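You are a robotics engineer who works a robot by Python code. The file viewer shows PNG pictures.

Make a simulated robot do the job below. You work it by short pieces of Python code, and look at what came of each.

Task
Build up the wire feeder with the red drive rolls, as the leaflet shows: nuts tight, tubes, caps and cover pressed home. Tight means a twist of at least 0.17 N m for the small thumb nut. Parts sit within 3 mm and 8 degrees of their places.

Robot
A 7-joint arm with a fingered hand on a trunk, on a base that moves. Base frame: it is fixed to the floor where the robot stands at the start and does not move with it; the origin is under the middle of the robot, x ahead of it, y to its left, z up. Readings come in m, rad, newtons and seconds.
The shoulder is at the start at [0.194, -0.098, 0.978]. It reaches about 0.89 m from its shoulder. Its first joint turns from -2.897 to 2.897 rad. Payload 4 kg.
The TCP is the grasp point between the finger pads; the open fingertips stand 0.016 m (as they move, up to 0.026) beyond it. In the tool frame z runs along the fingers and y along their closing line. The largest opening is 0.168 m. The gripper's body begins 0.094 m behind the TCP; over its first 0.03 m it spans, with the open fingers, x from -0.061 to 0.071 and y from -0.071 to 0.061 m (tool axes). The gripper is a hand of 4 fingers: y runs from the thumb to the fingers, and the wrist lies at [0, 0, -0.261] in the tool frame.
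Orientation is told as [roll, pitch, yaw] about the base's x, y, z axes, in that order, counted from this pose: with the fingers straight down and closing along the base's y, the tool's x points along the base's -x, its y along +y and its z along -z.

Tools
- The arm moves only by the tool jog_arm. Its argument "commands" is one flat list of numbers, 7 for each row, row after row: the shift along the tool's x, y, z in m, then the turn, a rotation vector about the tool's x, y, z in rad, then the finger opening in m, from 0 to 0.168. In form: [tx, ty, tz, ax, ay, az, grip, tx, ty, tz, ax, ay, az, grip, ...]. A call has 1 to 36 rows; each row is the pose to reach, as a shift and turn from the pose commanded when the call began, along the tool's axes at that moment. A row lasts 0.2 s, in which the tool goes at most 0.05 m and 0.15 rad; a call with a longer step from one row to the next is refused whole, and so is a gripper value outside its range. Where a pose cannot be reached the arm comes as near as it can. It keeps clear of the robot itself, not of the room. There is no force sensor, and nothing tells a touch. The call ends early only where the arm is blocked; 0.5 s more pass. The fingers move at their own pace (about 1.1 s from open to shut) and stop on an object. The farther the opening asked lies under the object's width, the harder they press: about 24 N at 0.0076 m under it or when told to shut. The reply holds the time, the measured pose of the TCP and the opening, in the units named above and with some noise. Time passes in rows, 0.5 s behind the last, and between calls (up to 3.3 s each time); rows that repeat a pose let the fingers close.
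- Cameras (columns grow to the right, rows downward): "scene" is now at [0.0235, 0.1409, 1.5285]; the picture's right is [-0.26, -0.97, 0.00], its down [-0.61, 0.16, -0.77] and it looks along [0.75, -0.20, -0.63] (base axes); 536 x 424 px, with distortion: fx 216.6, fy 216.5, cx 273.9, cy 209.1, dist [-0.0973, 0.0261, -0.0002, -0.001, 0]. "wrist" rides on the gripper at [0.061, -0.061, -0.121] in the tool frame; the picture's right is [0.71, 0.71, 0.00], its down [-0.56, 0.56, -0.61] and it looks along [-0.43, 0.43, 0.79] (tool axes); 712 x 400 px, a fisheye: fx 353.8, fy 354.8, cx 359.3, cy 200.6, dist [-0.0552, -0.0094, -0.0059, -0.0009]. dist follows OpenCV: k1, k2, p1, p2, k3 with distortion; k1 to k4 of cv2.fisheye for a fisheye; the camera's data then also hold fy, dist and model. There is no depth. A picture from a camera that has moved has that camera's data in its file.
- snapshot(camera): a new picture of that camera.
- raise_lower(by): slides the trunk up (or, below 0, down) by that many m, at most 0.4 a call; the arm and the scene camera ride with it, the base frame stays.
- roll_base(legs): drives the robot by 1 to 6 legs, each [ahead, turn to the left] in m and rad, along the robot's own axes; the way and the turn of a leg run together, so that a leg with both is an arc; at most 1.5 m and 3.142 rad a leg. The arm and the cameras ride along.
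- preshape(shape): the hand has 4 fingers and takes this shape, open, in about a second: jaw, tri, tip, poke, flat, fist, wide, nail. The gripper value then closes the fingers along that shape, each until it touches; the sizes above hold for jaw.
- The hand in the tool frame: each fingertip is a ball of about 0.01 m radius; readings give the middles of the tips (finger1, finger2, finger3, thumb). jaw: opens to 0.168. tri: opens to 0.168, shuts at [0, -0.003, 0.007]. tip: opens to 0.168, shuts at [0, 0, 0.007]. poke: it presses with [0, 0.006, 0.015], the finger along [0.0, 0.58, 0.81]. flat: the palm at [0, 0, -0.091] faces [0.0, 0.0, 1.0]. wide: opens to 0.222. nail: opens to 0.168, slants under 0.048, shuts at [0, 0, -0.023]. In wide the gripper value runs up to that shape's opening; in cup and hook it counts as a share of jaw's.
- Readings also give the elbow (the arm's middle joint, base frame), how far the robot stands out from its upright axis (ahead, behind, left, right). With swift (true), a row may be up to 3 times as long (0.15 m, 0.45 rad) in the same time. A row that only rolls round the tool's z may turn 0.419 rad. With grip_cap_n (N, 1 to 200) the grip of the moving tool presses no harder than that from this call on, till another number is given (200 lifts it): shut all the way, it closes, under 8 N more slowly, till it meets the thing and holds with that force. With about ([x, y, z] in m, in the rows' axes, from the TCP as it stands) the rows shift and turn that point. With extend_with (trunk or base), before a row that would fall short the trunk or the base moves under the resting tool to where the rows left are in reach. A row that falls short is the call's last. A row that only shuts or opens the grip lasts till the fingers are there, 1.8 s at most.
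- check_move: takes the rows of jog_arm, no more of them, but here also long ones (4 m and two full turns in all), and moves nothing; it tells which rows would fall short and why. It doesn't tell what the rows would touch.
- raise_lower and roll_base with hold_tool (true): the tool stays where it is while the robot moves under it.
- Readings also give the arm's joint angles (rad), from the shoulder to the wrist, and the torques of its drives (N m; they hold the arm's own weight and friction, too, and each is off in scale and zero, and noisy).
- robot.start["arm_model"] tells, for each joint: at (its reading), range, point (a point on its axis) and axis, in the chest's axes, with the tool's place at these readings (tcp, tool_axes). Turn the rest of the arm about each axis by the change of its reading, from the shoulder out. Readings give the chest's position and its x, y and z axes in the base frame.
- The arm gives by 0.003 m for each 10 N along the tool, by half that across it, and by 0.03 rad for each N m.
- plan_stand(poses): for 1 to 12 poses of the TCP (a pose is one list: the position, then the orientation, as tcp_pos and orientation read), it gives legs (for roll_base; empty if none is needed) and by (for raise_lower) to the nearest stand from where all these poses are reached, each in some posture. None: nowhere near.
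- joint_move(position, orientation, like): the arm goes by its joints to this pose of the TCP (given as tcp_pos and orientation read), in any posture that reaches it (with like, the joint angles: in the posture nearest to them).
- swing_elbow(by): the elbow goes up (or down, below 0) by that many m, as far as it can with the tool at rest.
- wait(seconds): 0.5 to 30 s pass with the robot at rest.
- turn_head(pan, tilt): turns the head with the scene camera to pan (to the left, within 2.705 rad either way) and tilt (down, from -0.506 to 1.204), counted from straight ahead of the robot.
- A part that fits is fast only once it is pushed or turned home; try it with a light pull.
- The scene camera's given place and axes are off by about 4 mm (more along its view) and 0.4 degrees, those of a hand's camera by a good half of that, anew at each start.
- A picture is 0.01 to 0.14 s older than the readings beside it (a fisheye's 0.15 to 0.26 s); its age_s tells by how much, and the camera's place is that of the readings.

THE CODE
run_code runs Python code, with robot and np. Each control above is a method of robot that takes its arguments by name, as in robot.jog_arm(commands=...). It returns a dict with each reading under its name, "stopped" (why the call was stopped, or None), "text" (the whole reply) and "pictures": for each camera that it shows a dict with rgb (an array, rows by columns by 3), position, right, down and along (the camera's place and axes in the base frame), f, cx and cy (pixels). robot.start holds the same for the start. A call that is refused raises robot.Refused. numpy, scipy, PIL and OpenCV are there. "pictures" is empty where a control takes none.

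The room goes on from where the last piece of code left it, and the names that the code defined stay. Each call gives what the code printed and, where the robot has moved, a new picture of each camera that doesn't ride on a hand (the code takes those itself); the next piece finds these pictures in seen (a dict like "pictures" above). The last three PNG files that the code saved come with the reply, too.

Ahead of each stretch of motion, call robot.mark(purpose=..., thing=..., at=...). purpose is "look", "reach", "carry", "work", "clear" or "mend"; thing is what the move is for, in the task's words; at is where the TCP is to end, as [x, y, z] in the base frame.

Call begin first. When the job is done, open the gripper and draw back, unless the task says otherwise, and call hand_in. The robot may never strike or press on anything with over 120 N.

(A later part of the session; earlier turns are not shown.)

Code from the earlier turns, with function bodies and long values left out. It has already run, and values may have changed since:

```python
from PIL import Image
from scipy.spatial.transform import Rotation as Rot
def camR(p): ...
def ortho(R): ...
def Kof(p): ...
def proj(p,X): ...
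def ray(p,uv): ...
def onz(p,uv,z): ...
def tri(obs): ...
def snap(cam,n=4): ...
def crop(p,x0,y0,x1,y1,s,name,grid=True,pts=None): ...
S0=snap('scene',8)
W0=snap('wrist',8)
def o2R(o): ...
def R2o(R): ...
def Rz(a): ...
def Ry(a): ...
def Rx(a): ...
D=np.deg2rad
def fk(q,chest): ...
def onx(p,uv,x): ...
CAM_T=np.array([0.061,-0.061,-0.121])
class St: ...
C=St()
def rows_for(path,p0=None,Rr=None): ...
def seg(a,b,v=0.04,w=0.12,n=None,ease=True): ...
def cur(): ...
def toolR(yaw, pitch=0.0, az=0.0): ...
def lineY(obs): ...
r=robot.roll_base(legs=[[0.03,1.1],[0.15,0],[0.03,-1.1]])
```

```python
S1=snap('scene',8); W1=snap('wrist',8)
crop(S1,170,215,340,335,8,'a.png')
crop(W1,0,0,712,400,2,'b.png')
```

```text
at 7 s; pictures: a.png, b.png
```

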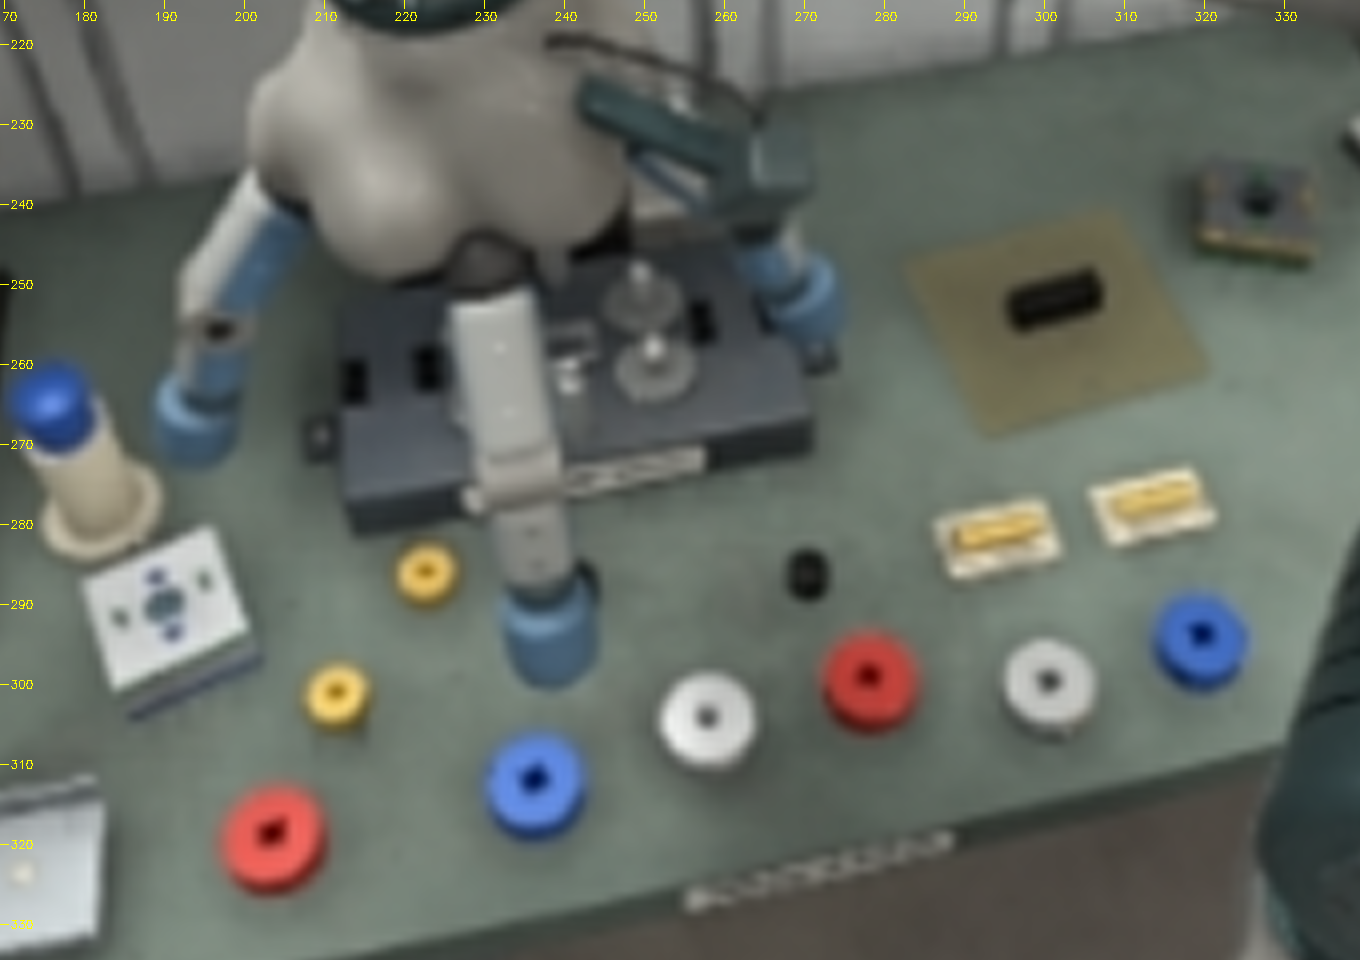

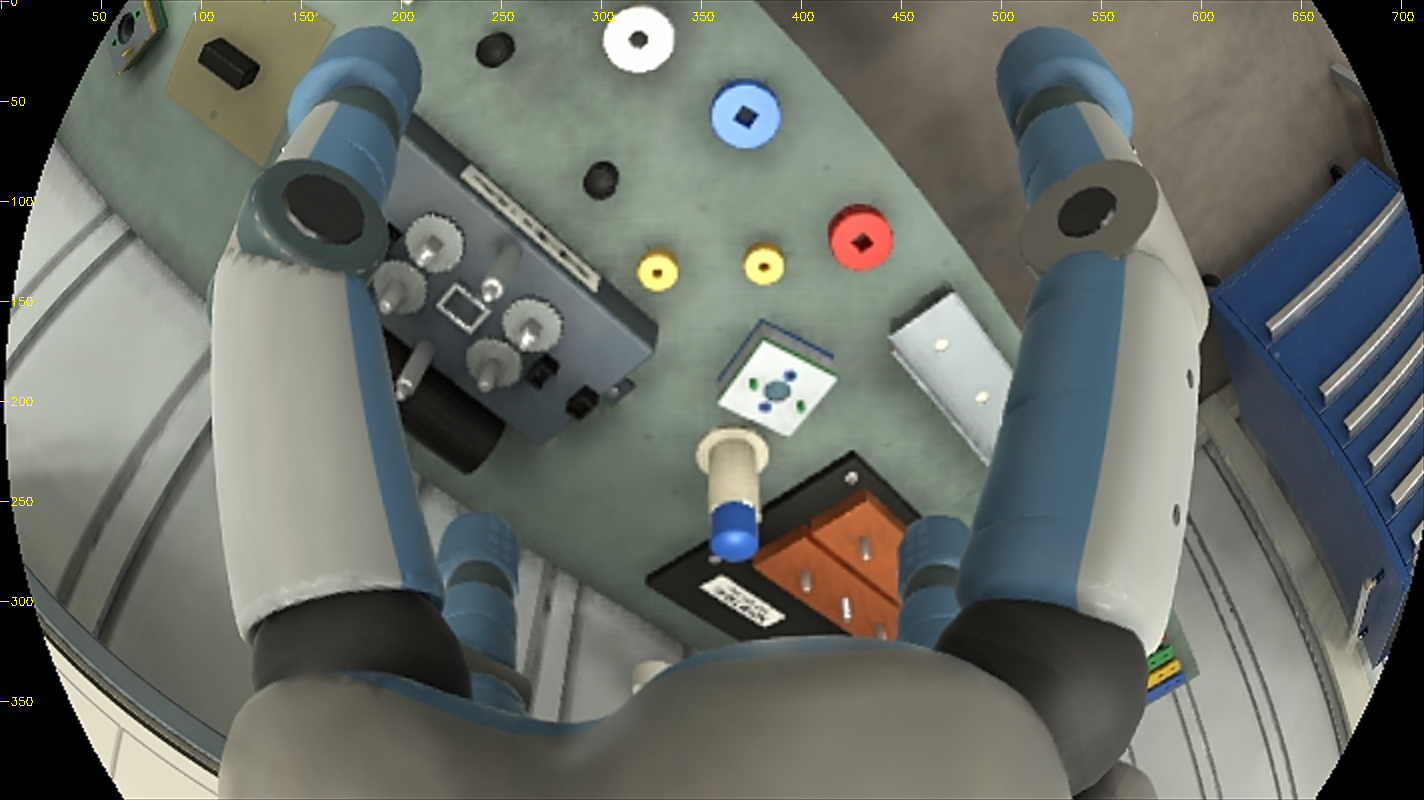

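```python
def toolfromcam(p):
    # tool pose from a wrist picture's camera data
    a=np.array([-0.4345,0.4345,0.7889]); r_=np.array([0.70711,0.70711,0]); d_=np.cross(a,r_)
    Rc=ortho(np.stack([r_,d_,a],1)); R=ortho(camR(p))@Rc.T
    return p['position']-R@CAM_T,R
for P in (W0,W1):
    pp,RR=toolfromcam(P); print(pp,R2o(RR))
C.p=np.array([0.4798,0.3351,1.0955]); C.R=o2R([0,0,0.0448])
for lean,cam in [(42,(0.47,0.28,1.33)),(45,(0.47,0.28,1.31)),(38,(0.47,0.28,1.35))]:
    Rl=toolR(D(-45),D(lean)); pl=np.array(cam)-Rl@CAM_T
    path=seg(cur(),(pl,Rl,0.168))
    print(lean,pl.round(3),len(path),robot.check_move(commands=rows_for(path))['text'])
    fake=dict(W1); Rd=Rl@C.R.T
    for k in('right','down','along'): fake[k]=Rd@W1[k]
    fake['position']=np.array(cam)
    print(proj(fake,[(0.675,0.485,1.175),(0.675,0.05,1.175),(0.84,0.485,1.43),(0.84,0.05,1.43)]).round())
```

```text
[0.37316903 0.1526196  1.09559427] [ 0.00024602  0.00034005 -0.00016669]
[0.47964453 0.33455765 1.09462052] [0.00125079 0.00091675 0.04550236]
42 [0.615 0.28  1.298] 10 every row is in reach
fingertips at the last pose, as now bent (base frame): [[0.571, 0.346, 1.249], [0.669, 0.346, 1.337], [0.669, 0.214, 1.336], [0.571, 0.214, 1.249]]
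[[595.  66.]
 [105.  71.]
 [533. 340.]
 [167. 337.]]
45 [0.617 0.28  1.285] 10 every row is in reach
fingertips at the last pose, as now bent (base frame): [[0.575, 0.346, 1.234], [0.668, 0.346, 1.327], [0.668, 0.214, 1.327], [0.575, 0.214, 1.234]]
[[602.  71.]
 [ 98.  77.]
 [531. 339.]
 [170. 336.]]
38 [0.612 0.28  1.308] 9 every row is in reach
fingertips at the last pose, as now bent (base frame): [[0.565, 0.346, 1.262], [0.669, 0.346, 1.343], [0.669, 0.214, 1.343], [0.565, 0.214, 1.262]]
[[587.  67.]
 [112.  72.]
 [535. 345.]
 [165. 342.]]
at 7 s; pictures: scene
```

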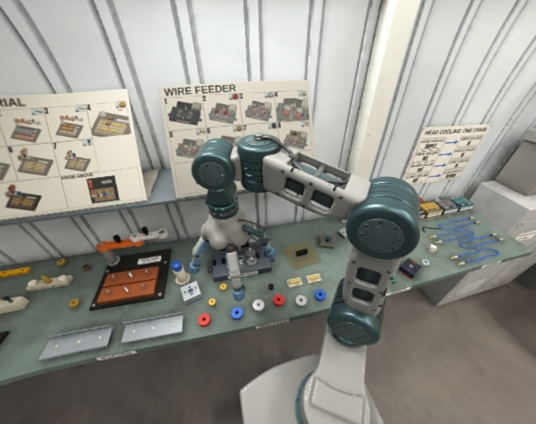

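```python
def rd(r):
    C.last=r
    return np.array(r['tcp_pos']),o2R(r['orientation'])
def go(path,show=True,**kw):
    r=None
    for i in range(0,len(path),36):
        part=path[i:i+36]
        r=robot.jog_arm(commands=rows_for(part),**kw)
        C.p,C.R,C.g=part[-1][0].copy(),part[-1][1].copy(),part[-1][2]
        p,R=rd(r)
        if r['stopped'] or 'short' in r['text']:
            print('STOP',r['stopped']); print(r['text']); raise RuntimeError('stopped')
    if show:
        print('t',r['clock'],'tcp',p,'err mm',((p-C.p)*1000).round(1),'rot err deg',np.rad2deg(Rot.from_matrix(R@C.R.T).as_rotvec()).round(2),'w',r['width'],'\n q',r['joint angles'],'tau',r['joint torques'],'trunk',r['trunk travel left (down, up)'])
    return r
Rl=toolR(D(-45),D(48)); pl=np.array([0.465,0.37,1.32])-Rl@CAM_T
path=seg(cur(),(pl,Rl,0.168))
print(robot.check_move(commands=rows_for(path))['text'])
robot.mark(purpose='look',thing='leaflet',at=list(pl))
r=go(path)
L1=snap('wrist',6); S2=snap('scene',6)
def up(p): return np.ascontiguousarray(p['rgb'][::-1,::-1])
crop(up(L1),150,30,560,400,3.5,'a.png',grid=False)
crop(S2,170,215,340,335,8,'b.png')
```

```text
every row is in reach
fingertips at the last pose, as now bent (base frame): [[0.574, 0.436, 1.25], [0.662, 0.436, 1.347], [0.662, 0.304, 1.347], [0.574, 0.304, 1.25]]
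t 11.2 tcp [0.6127 0.3709 1.3025] err mm [ 0.1  0.9 -0.6] rot err deg [ 0.25  0.27 -0.16] w 0.1681 
 q [-1.618, 1.377, -0.012, 1.105, 0.569, 1.176, -1.119] tau [-0.01, -0.19, -7.92, -6.0, -0.32, -1.12, 0.01] trunk [-0.541, 0.049]
at 11 s; pictures: scene, a.png, b.png
```

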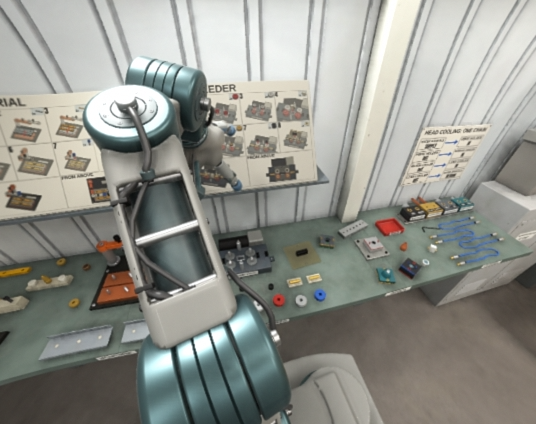

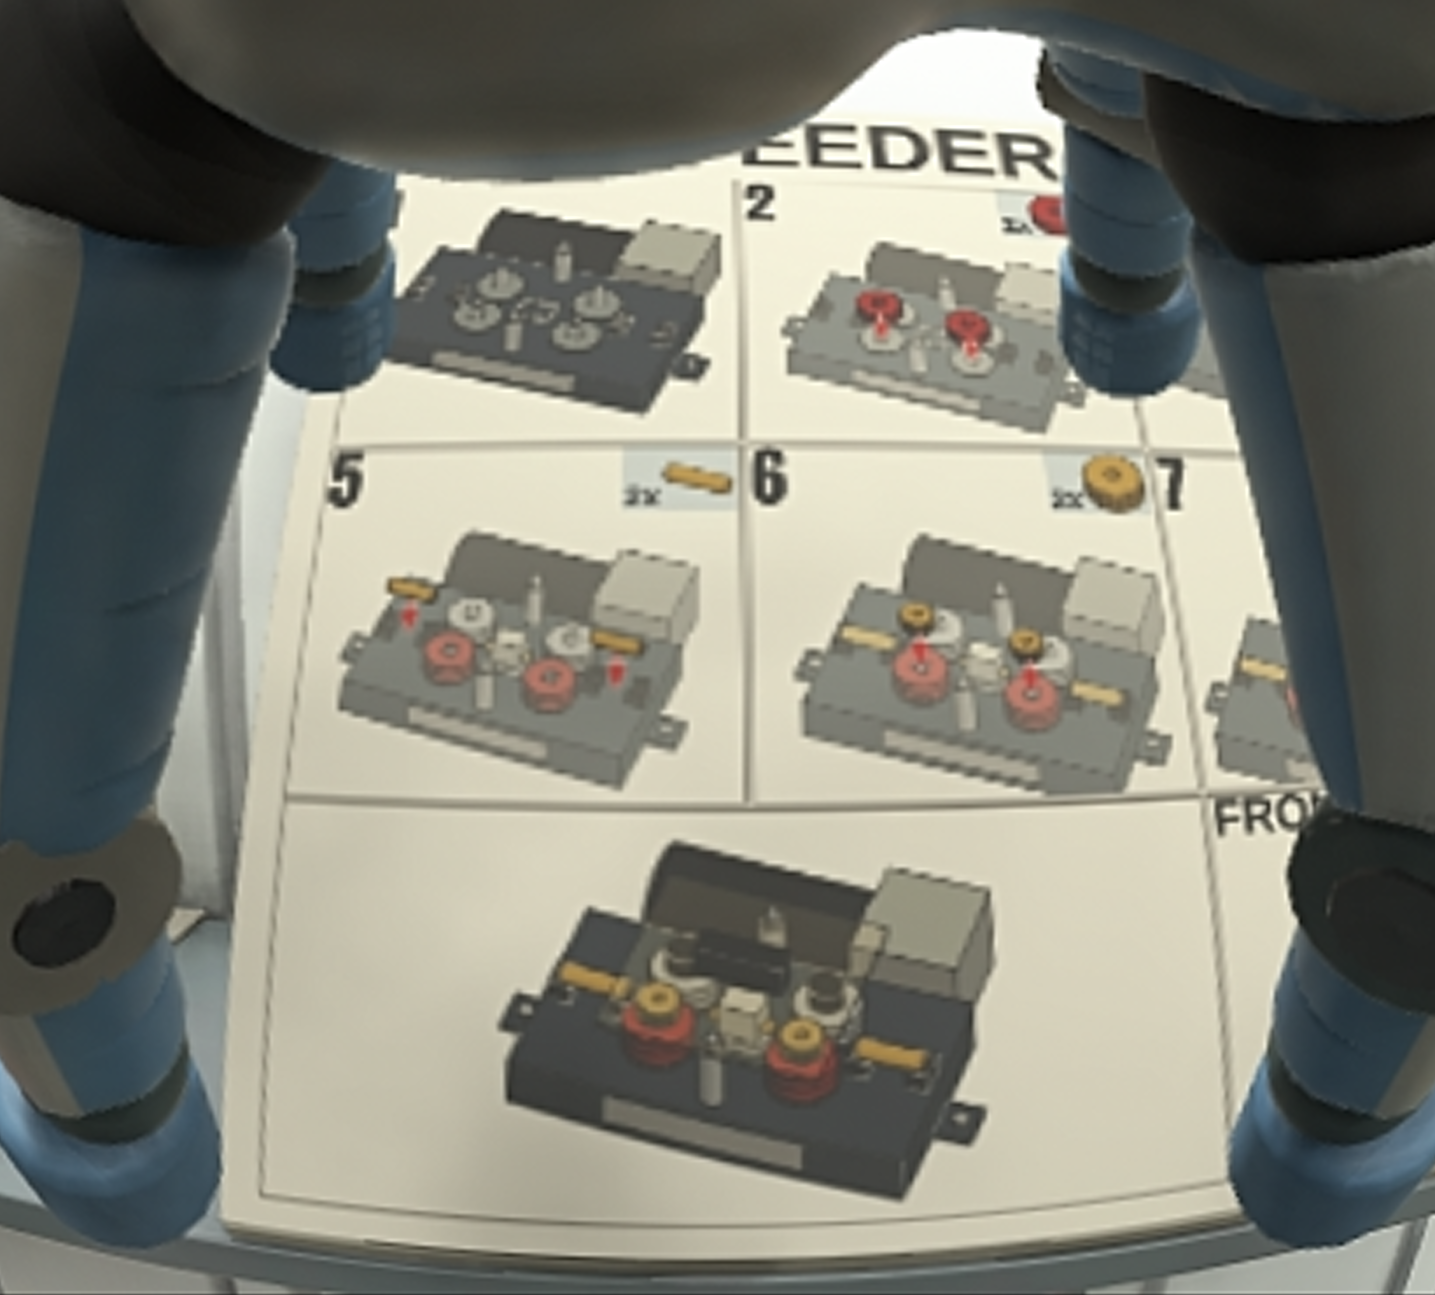

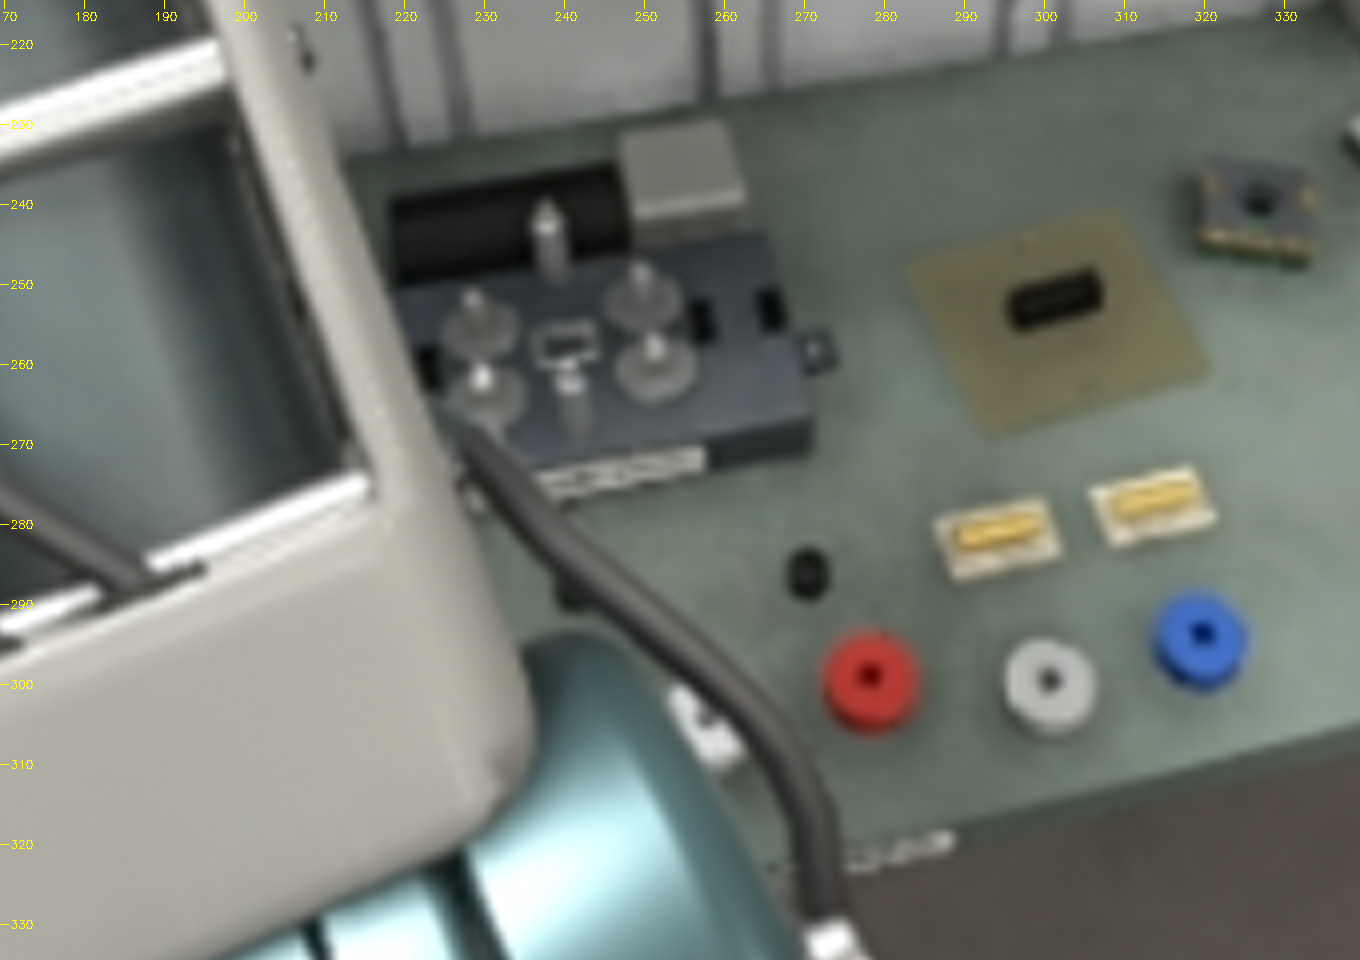

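```python
Rl=toolR(D(-45),D(50)); pl=np.array([0.485,0.155,1.335])-Rl@CAM_T
path=seg(cur(),(pl,Rl,0.168))
t=robot.check_move(commands=rows_for(path))['text']; print(t)
assert 'every row' in t
robot.mark(purpose='look',thing='leaflet',at=list(pl))
r=go(path)
L2=snap('wrist',8); S3=snap('scene',6)
crop(up(L2),200,60,510,260,5,'a.png',grid=False)
crop(up(L2),200,240,510,400,5,'b.png',grid=False)
crop(S3,0,150,536,400,3,'c.png')
```

```text
every row is in reach
fingertips at the last pose, as now bent (base frame): [[0.596, 0.221, 1.268], [0.681, 0.221, 1.369], [0.681, 0.089, 1.369], [0.596, 0.089, 1.268]]
t 13.1 tcp [0.6349 0.1551 1.3211] err mm [ 1.8  0.1 -2.2] rot err deg [-0.06  0.14 -0.24] w 0.1681 
 q [0.232, -0.04, -0.572, 1.52, -0.428, 1.304, -0.464] tau [0.06, 0.26, -0.83, -5.6, 0.36, -1.13, 0.0] trunk [-0.541, 0.049]
at 13 s; pictures: scene, a.png, b.png, c.png
```

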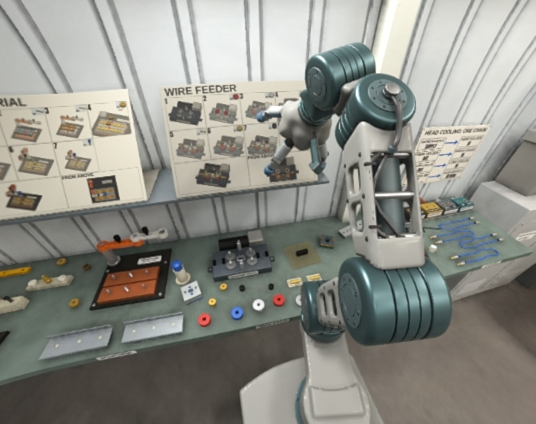

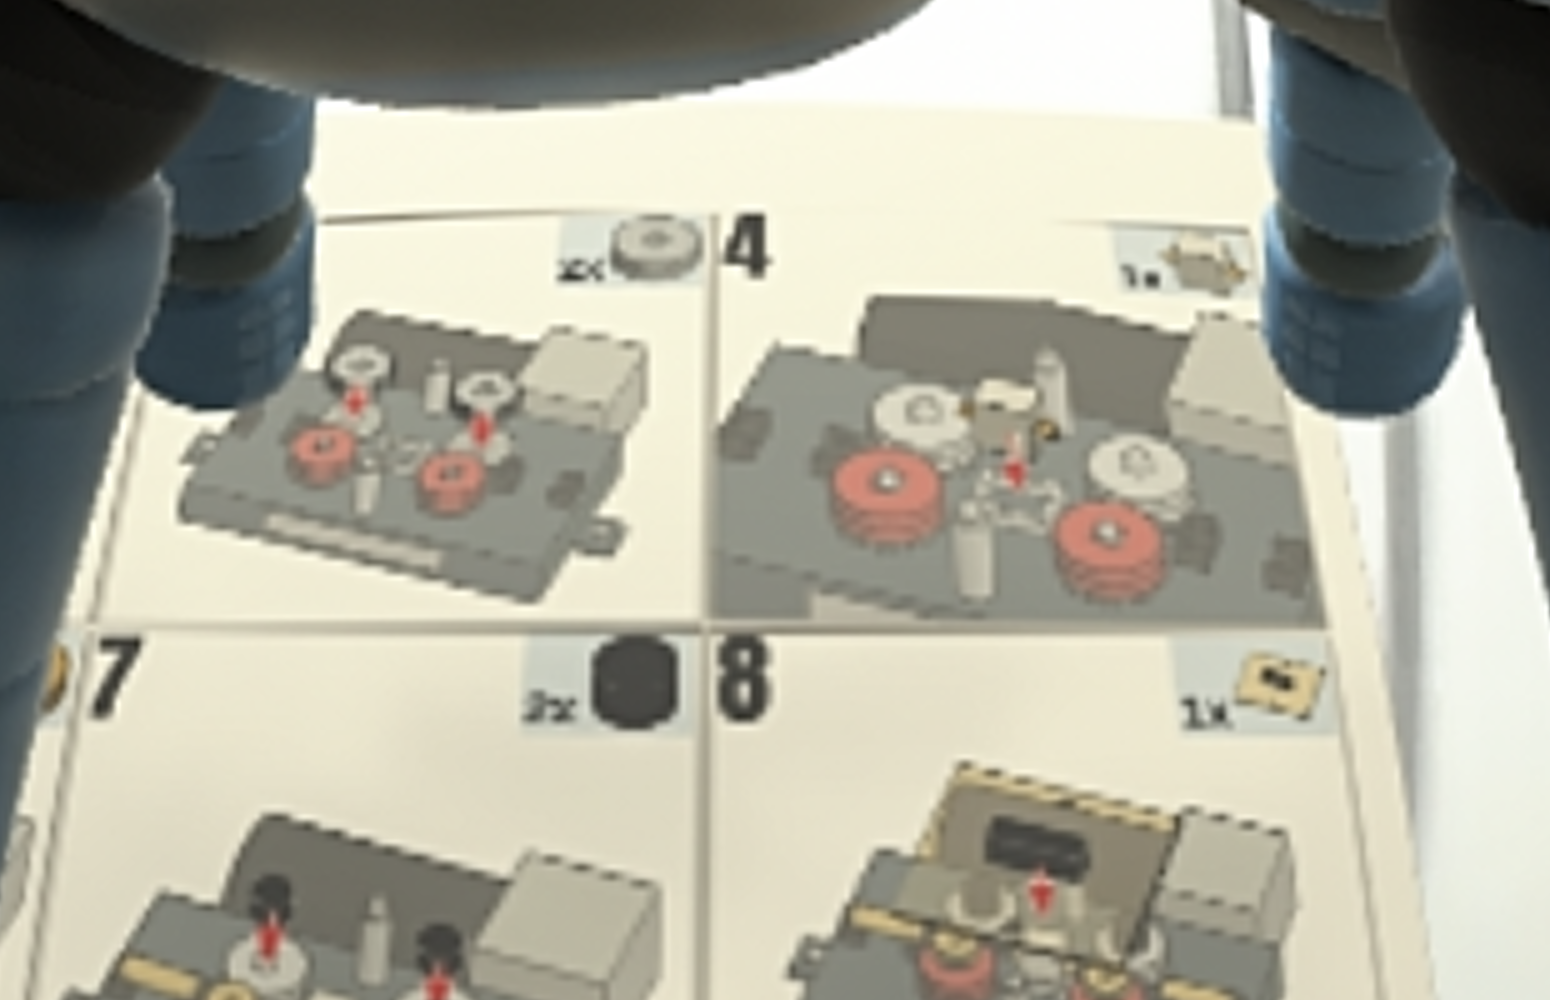

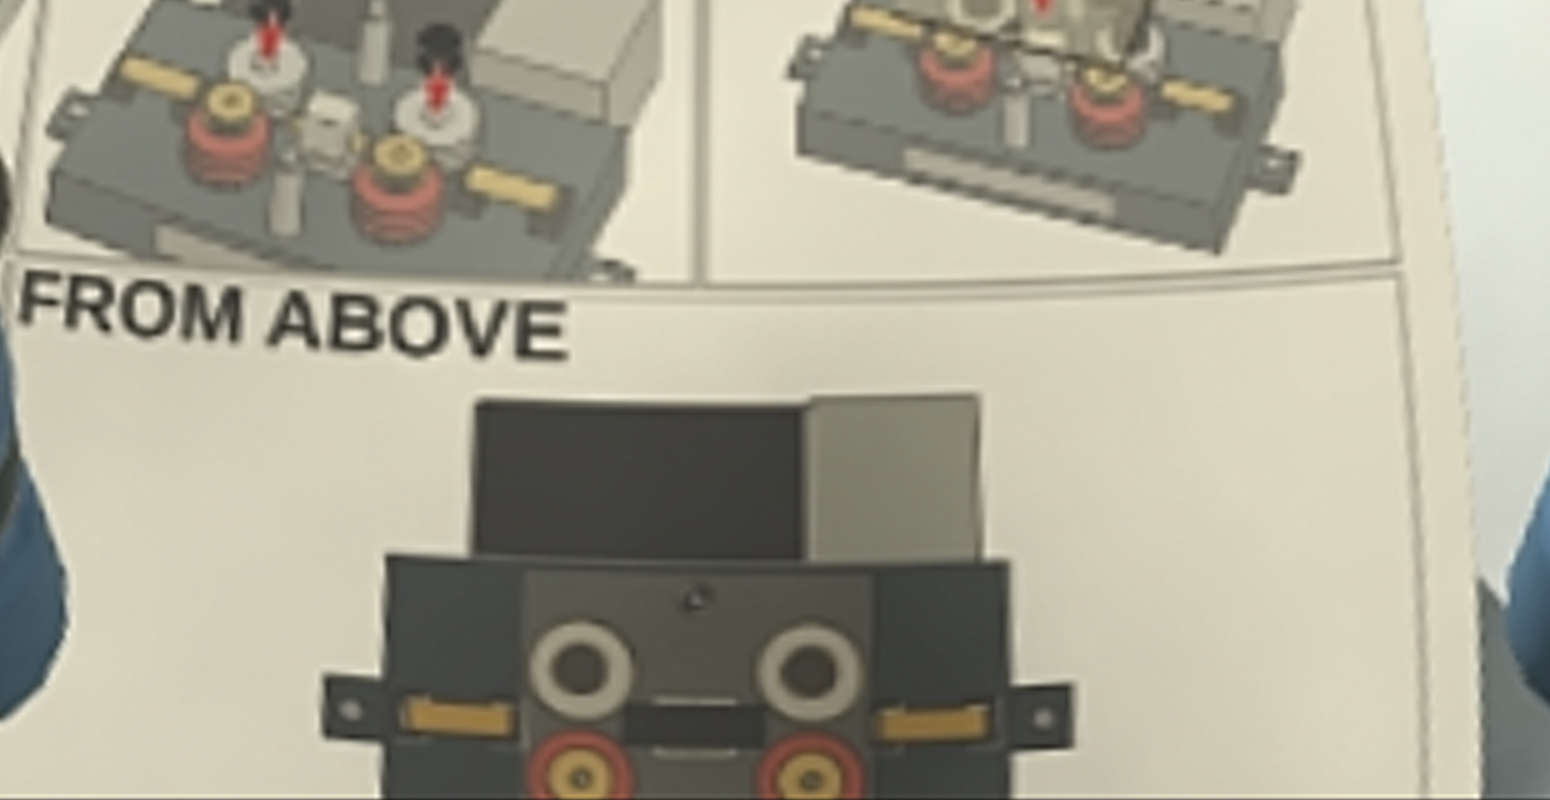

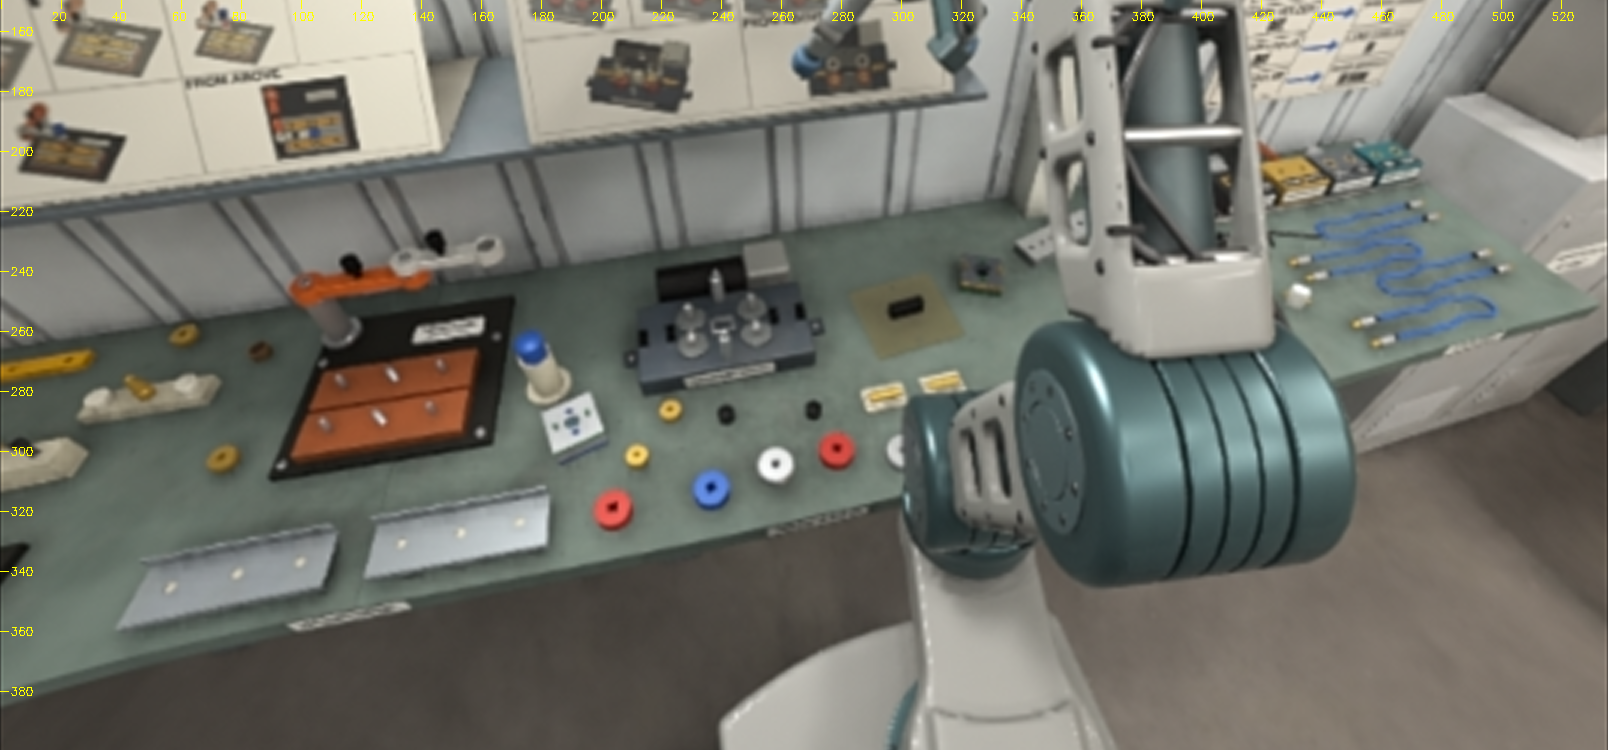

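```python
crop(S2,330,190,480,300,10,'a.png')
print(onz(S2,[(432,248)],0.81), onz(S2,[(404,247),(408,270),(426,263),(385,275),(372,246),(391,227)],0.80))
crop(up(L2),380,95,470,175,14,'b.png',grid=False)
crop(up(L1),280,260,440,380,9,'c.png',grid=False)
```

```text
[[ 0.56732035 -0.51342845  0.81      ]] [[ 0.61068782 -0.39775475  0.8       ]
 [ 0.49926899 -0.33304224  0.8       ]
 [ 0.50984344 -0.43470179  0.8       ]
 [ 0.50225962 -0.22434687  0.8       ]
 [ 0.65114055 -0.25519099  0.8       ]
 [ 0.739354   -0.41842869  0.8       ]]
at 13 s; pictures: a.png, b.png, c.png
```

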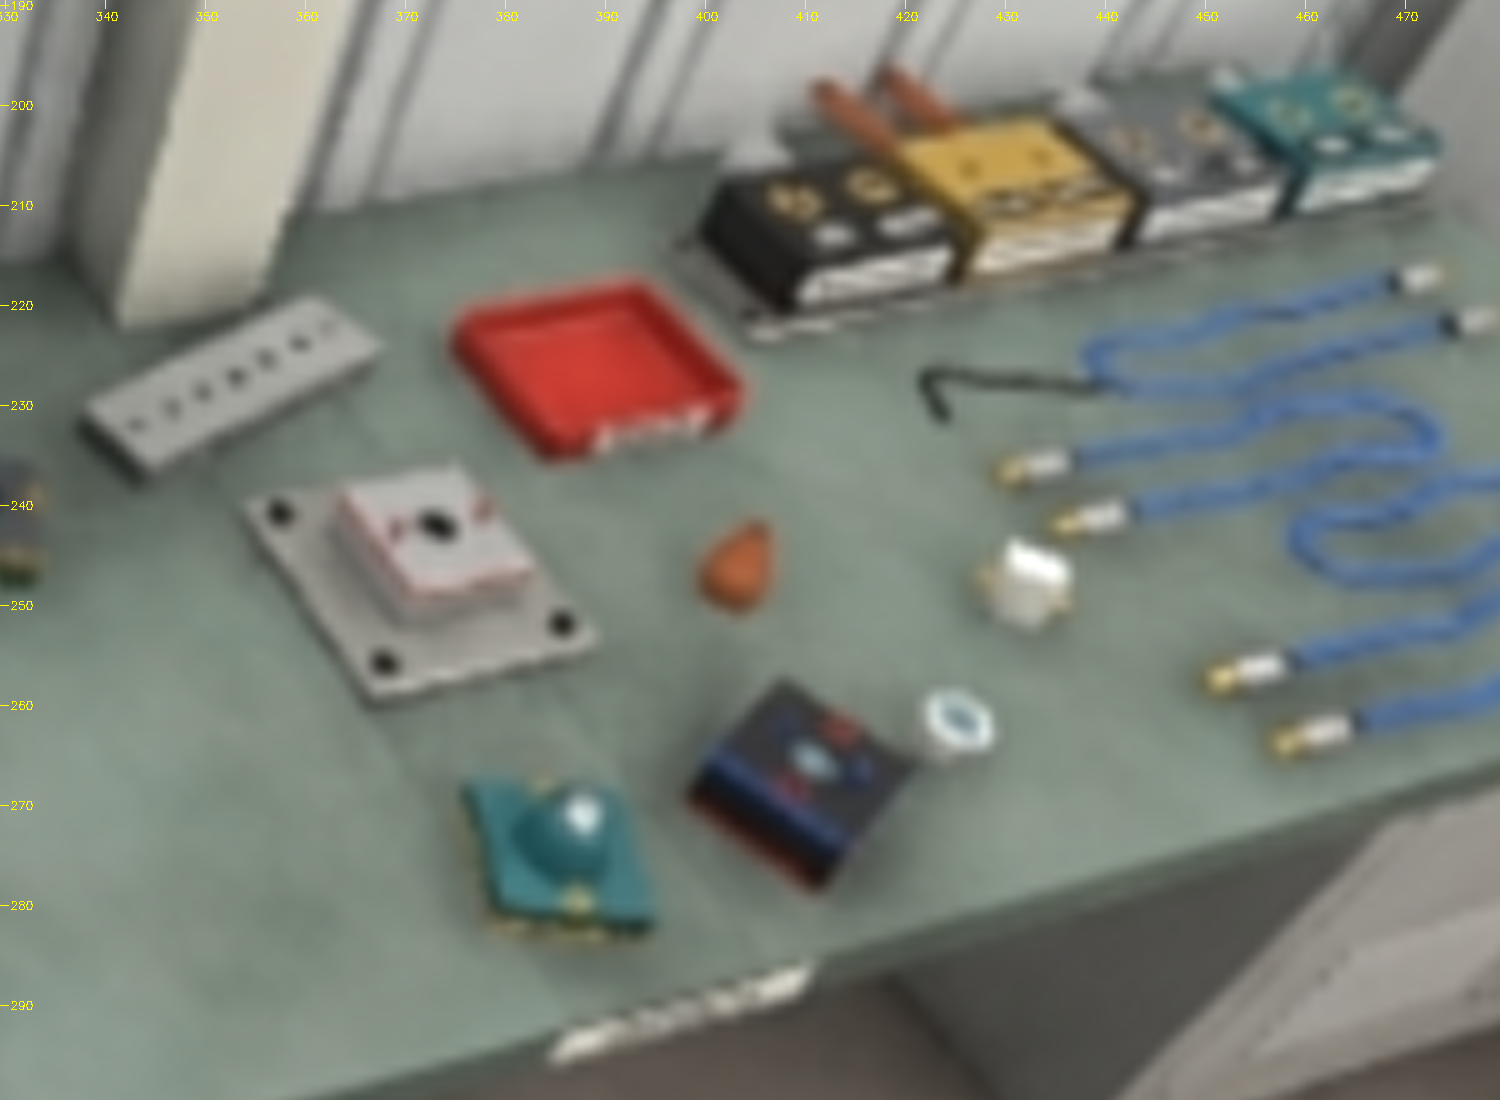

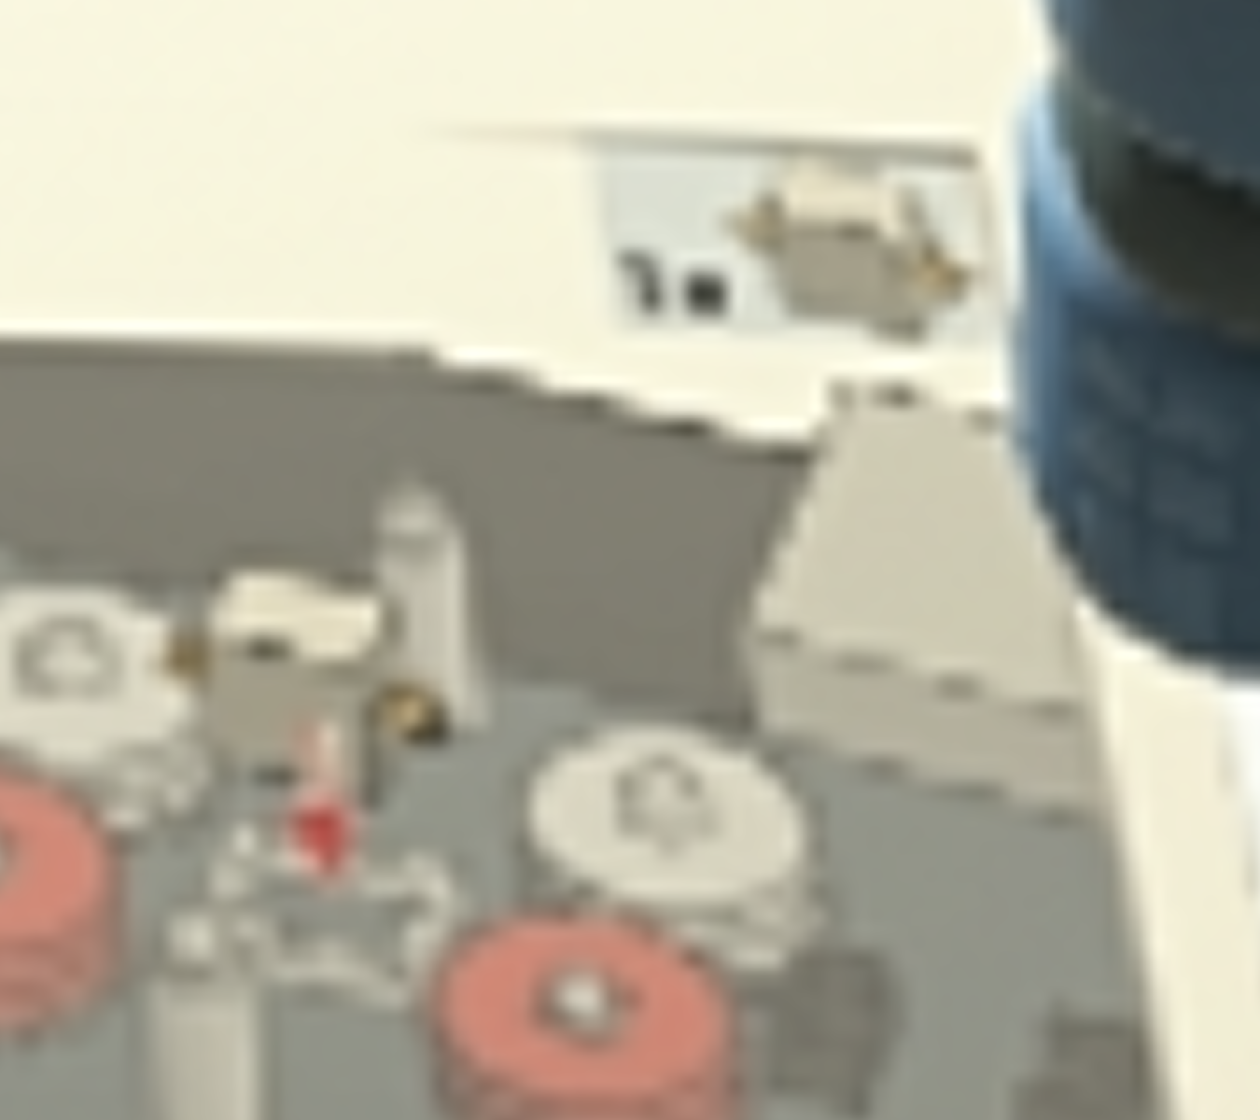

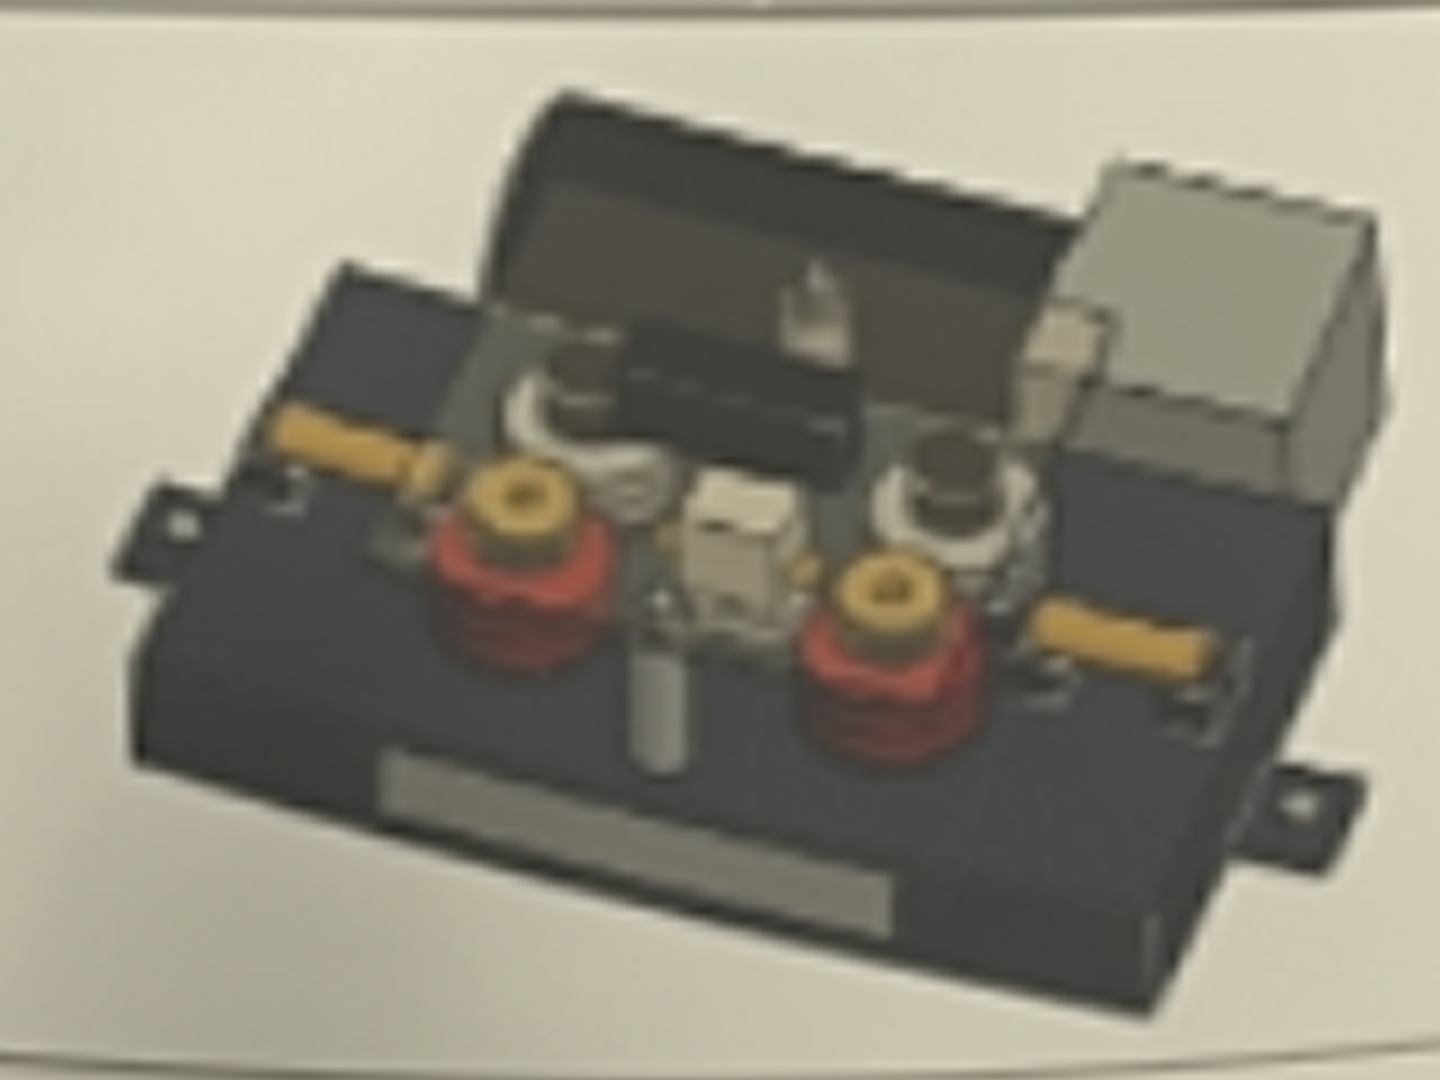

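```python
crop(W1,170,70,340,230,8,'a.png')
crop(W0,220,190,390,330,8,'b.png')
o1=crop(L1,300,10,420,70,6,'c.png'); o2=crop(W1,0,270,120,400,6,'c.png')
Image.fromarray(np.vstack([o1,o2])).save('c.png')
```

```text
at 13 s; pictures: a.png, b.png, c.png
```

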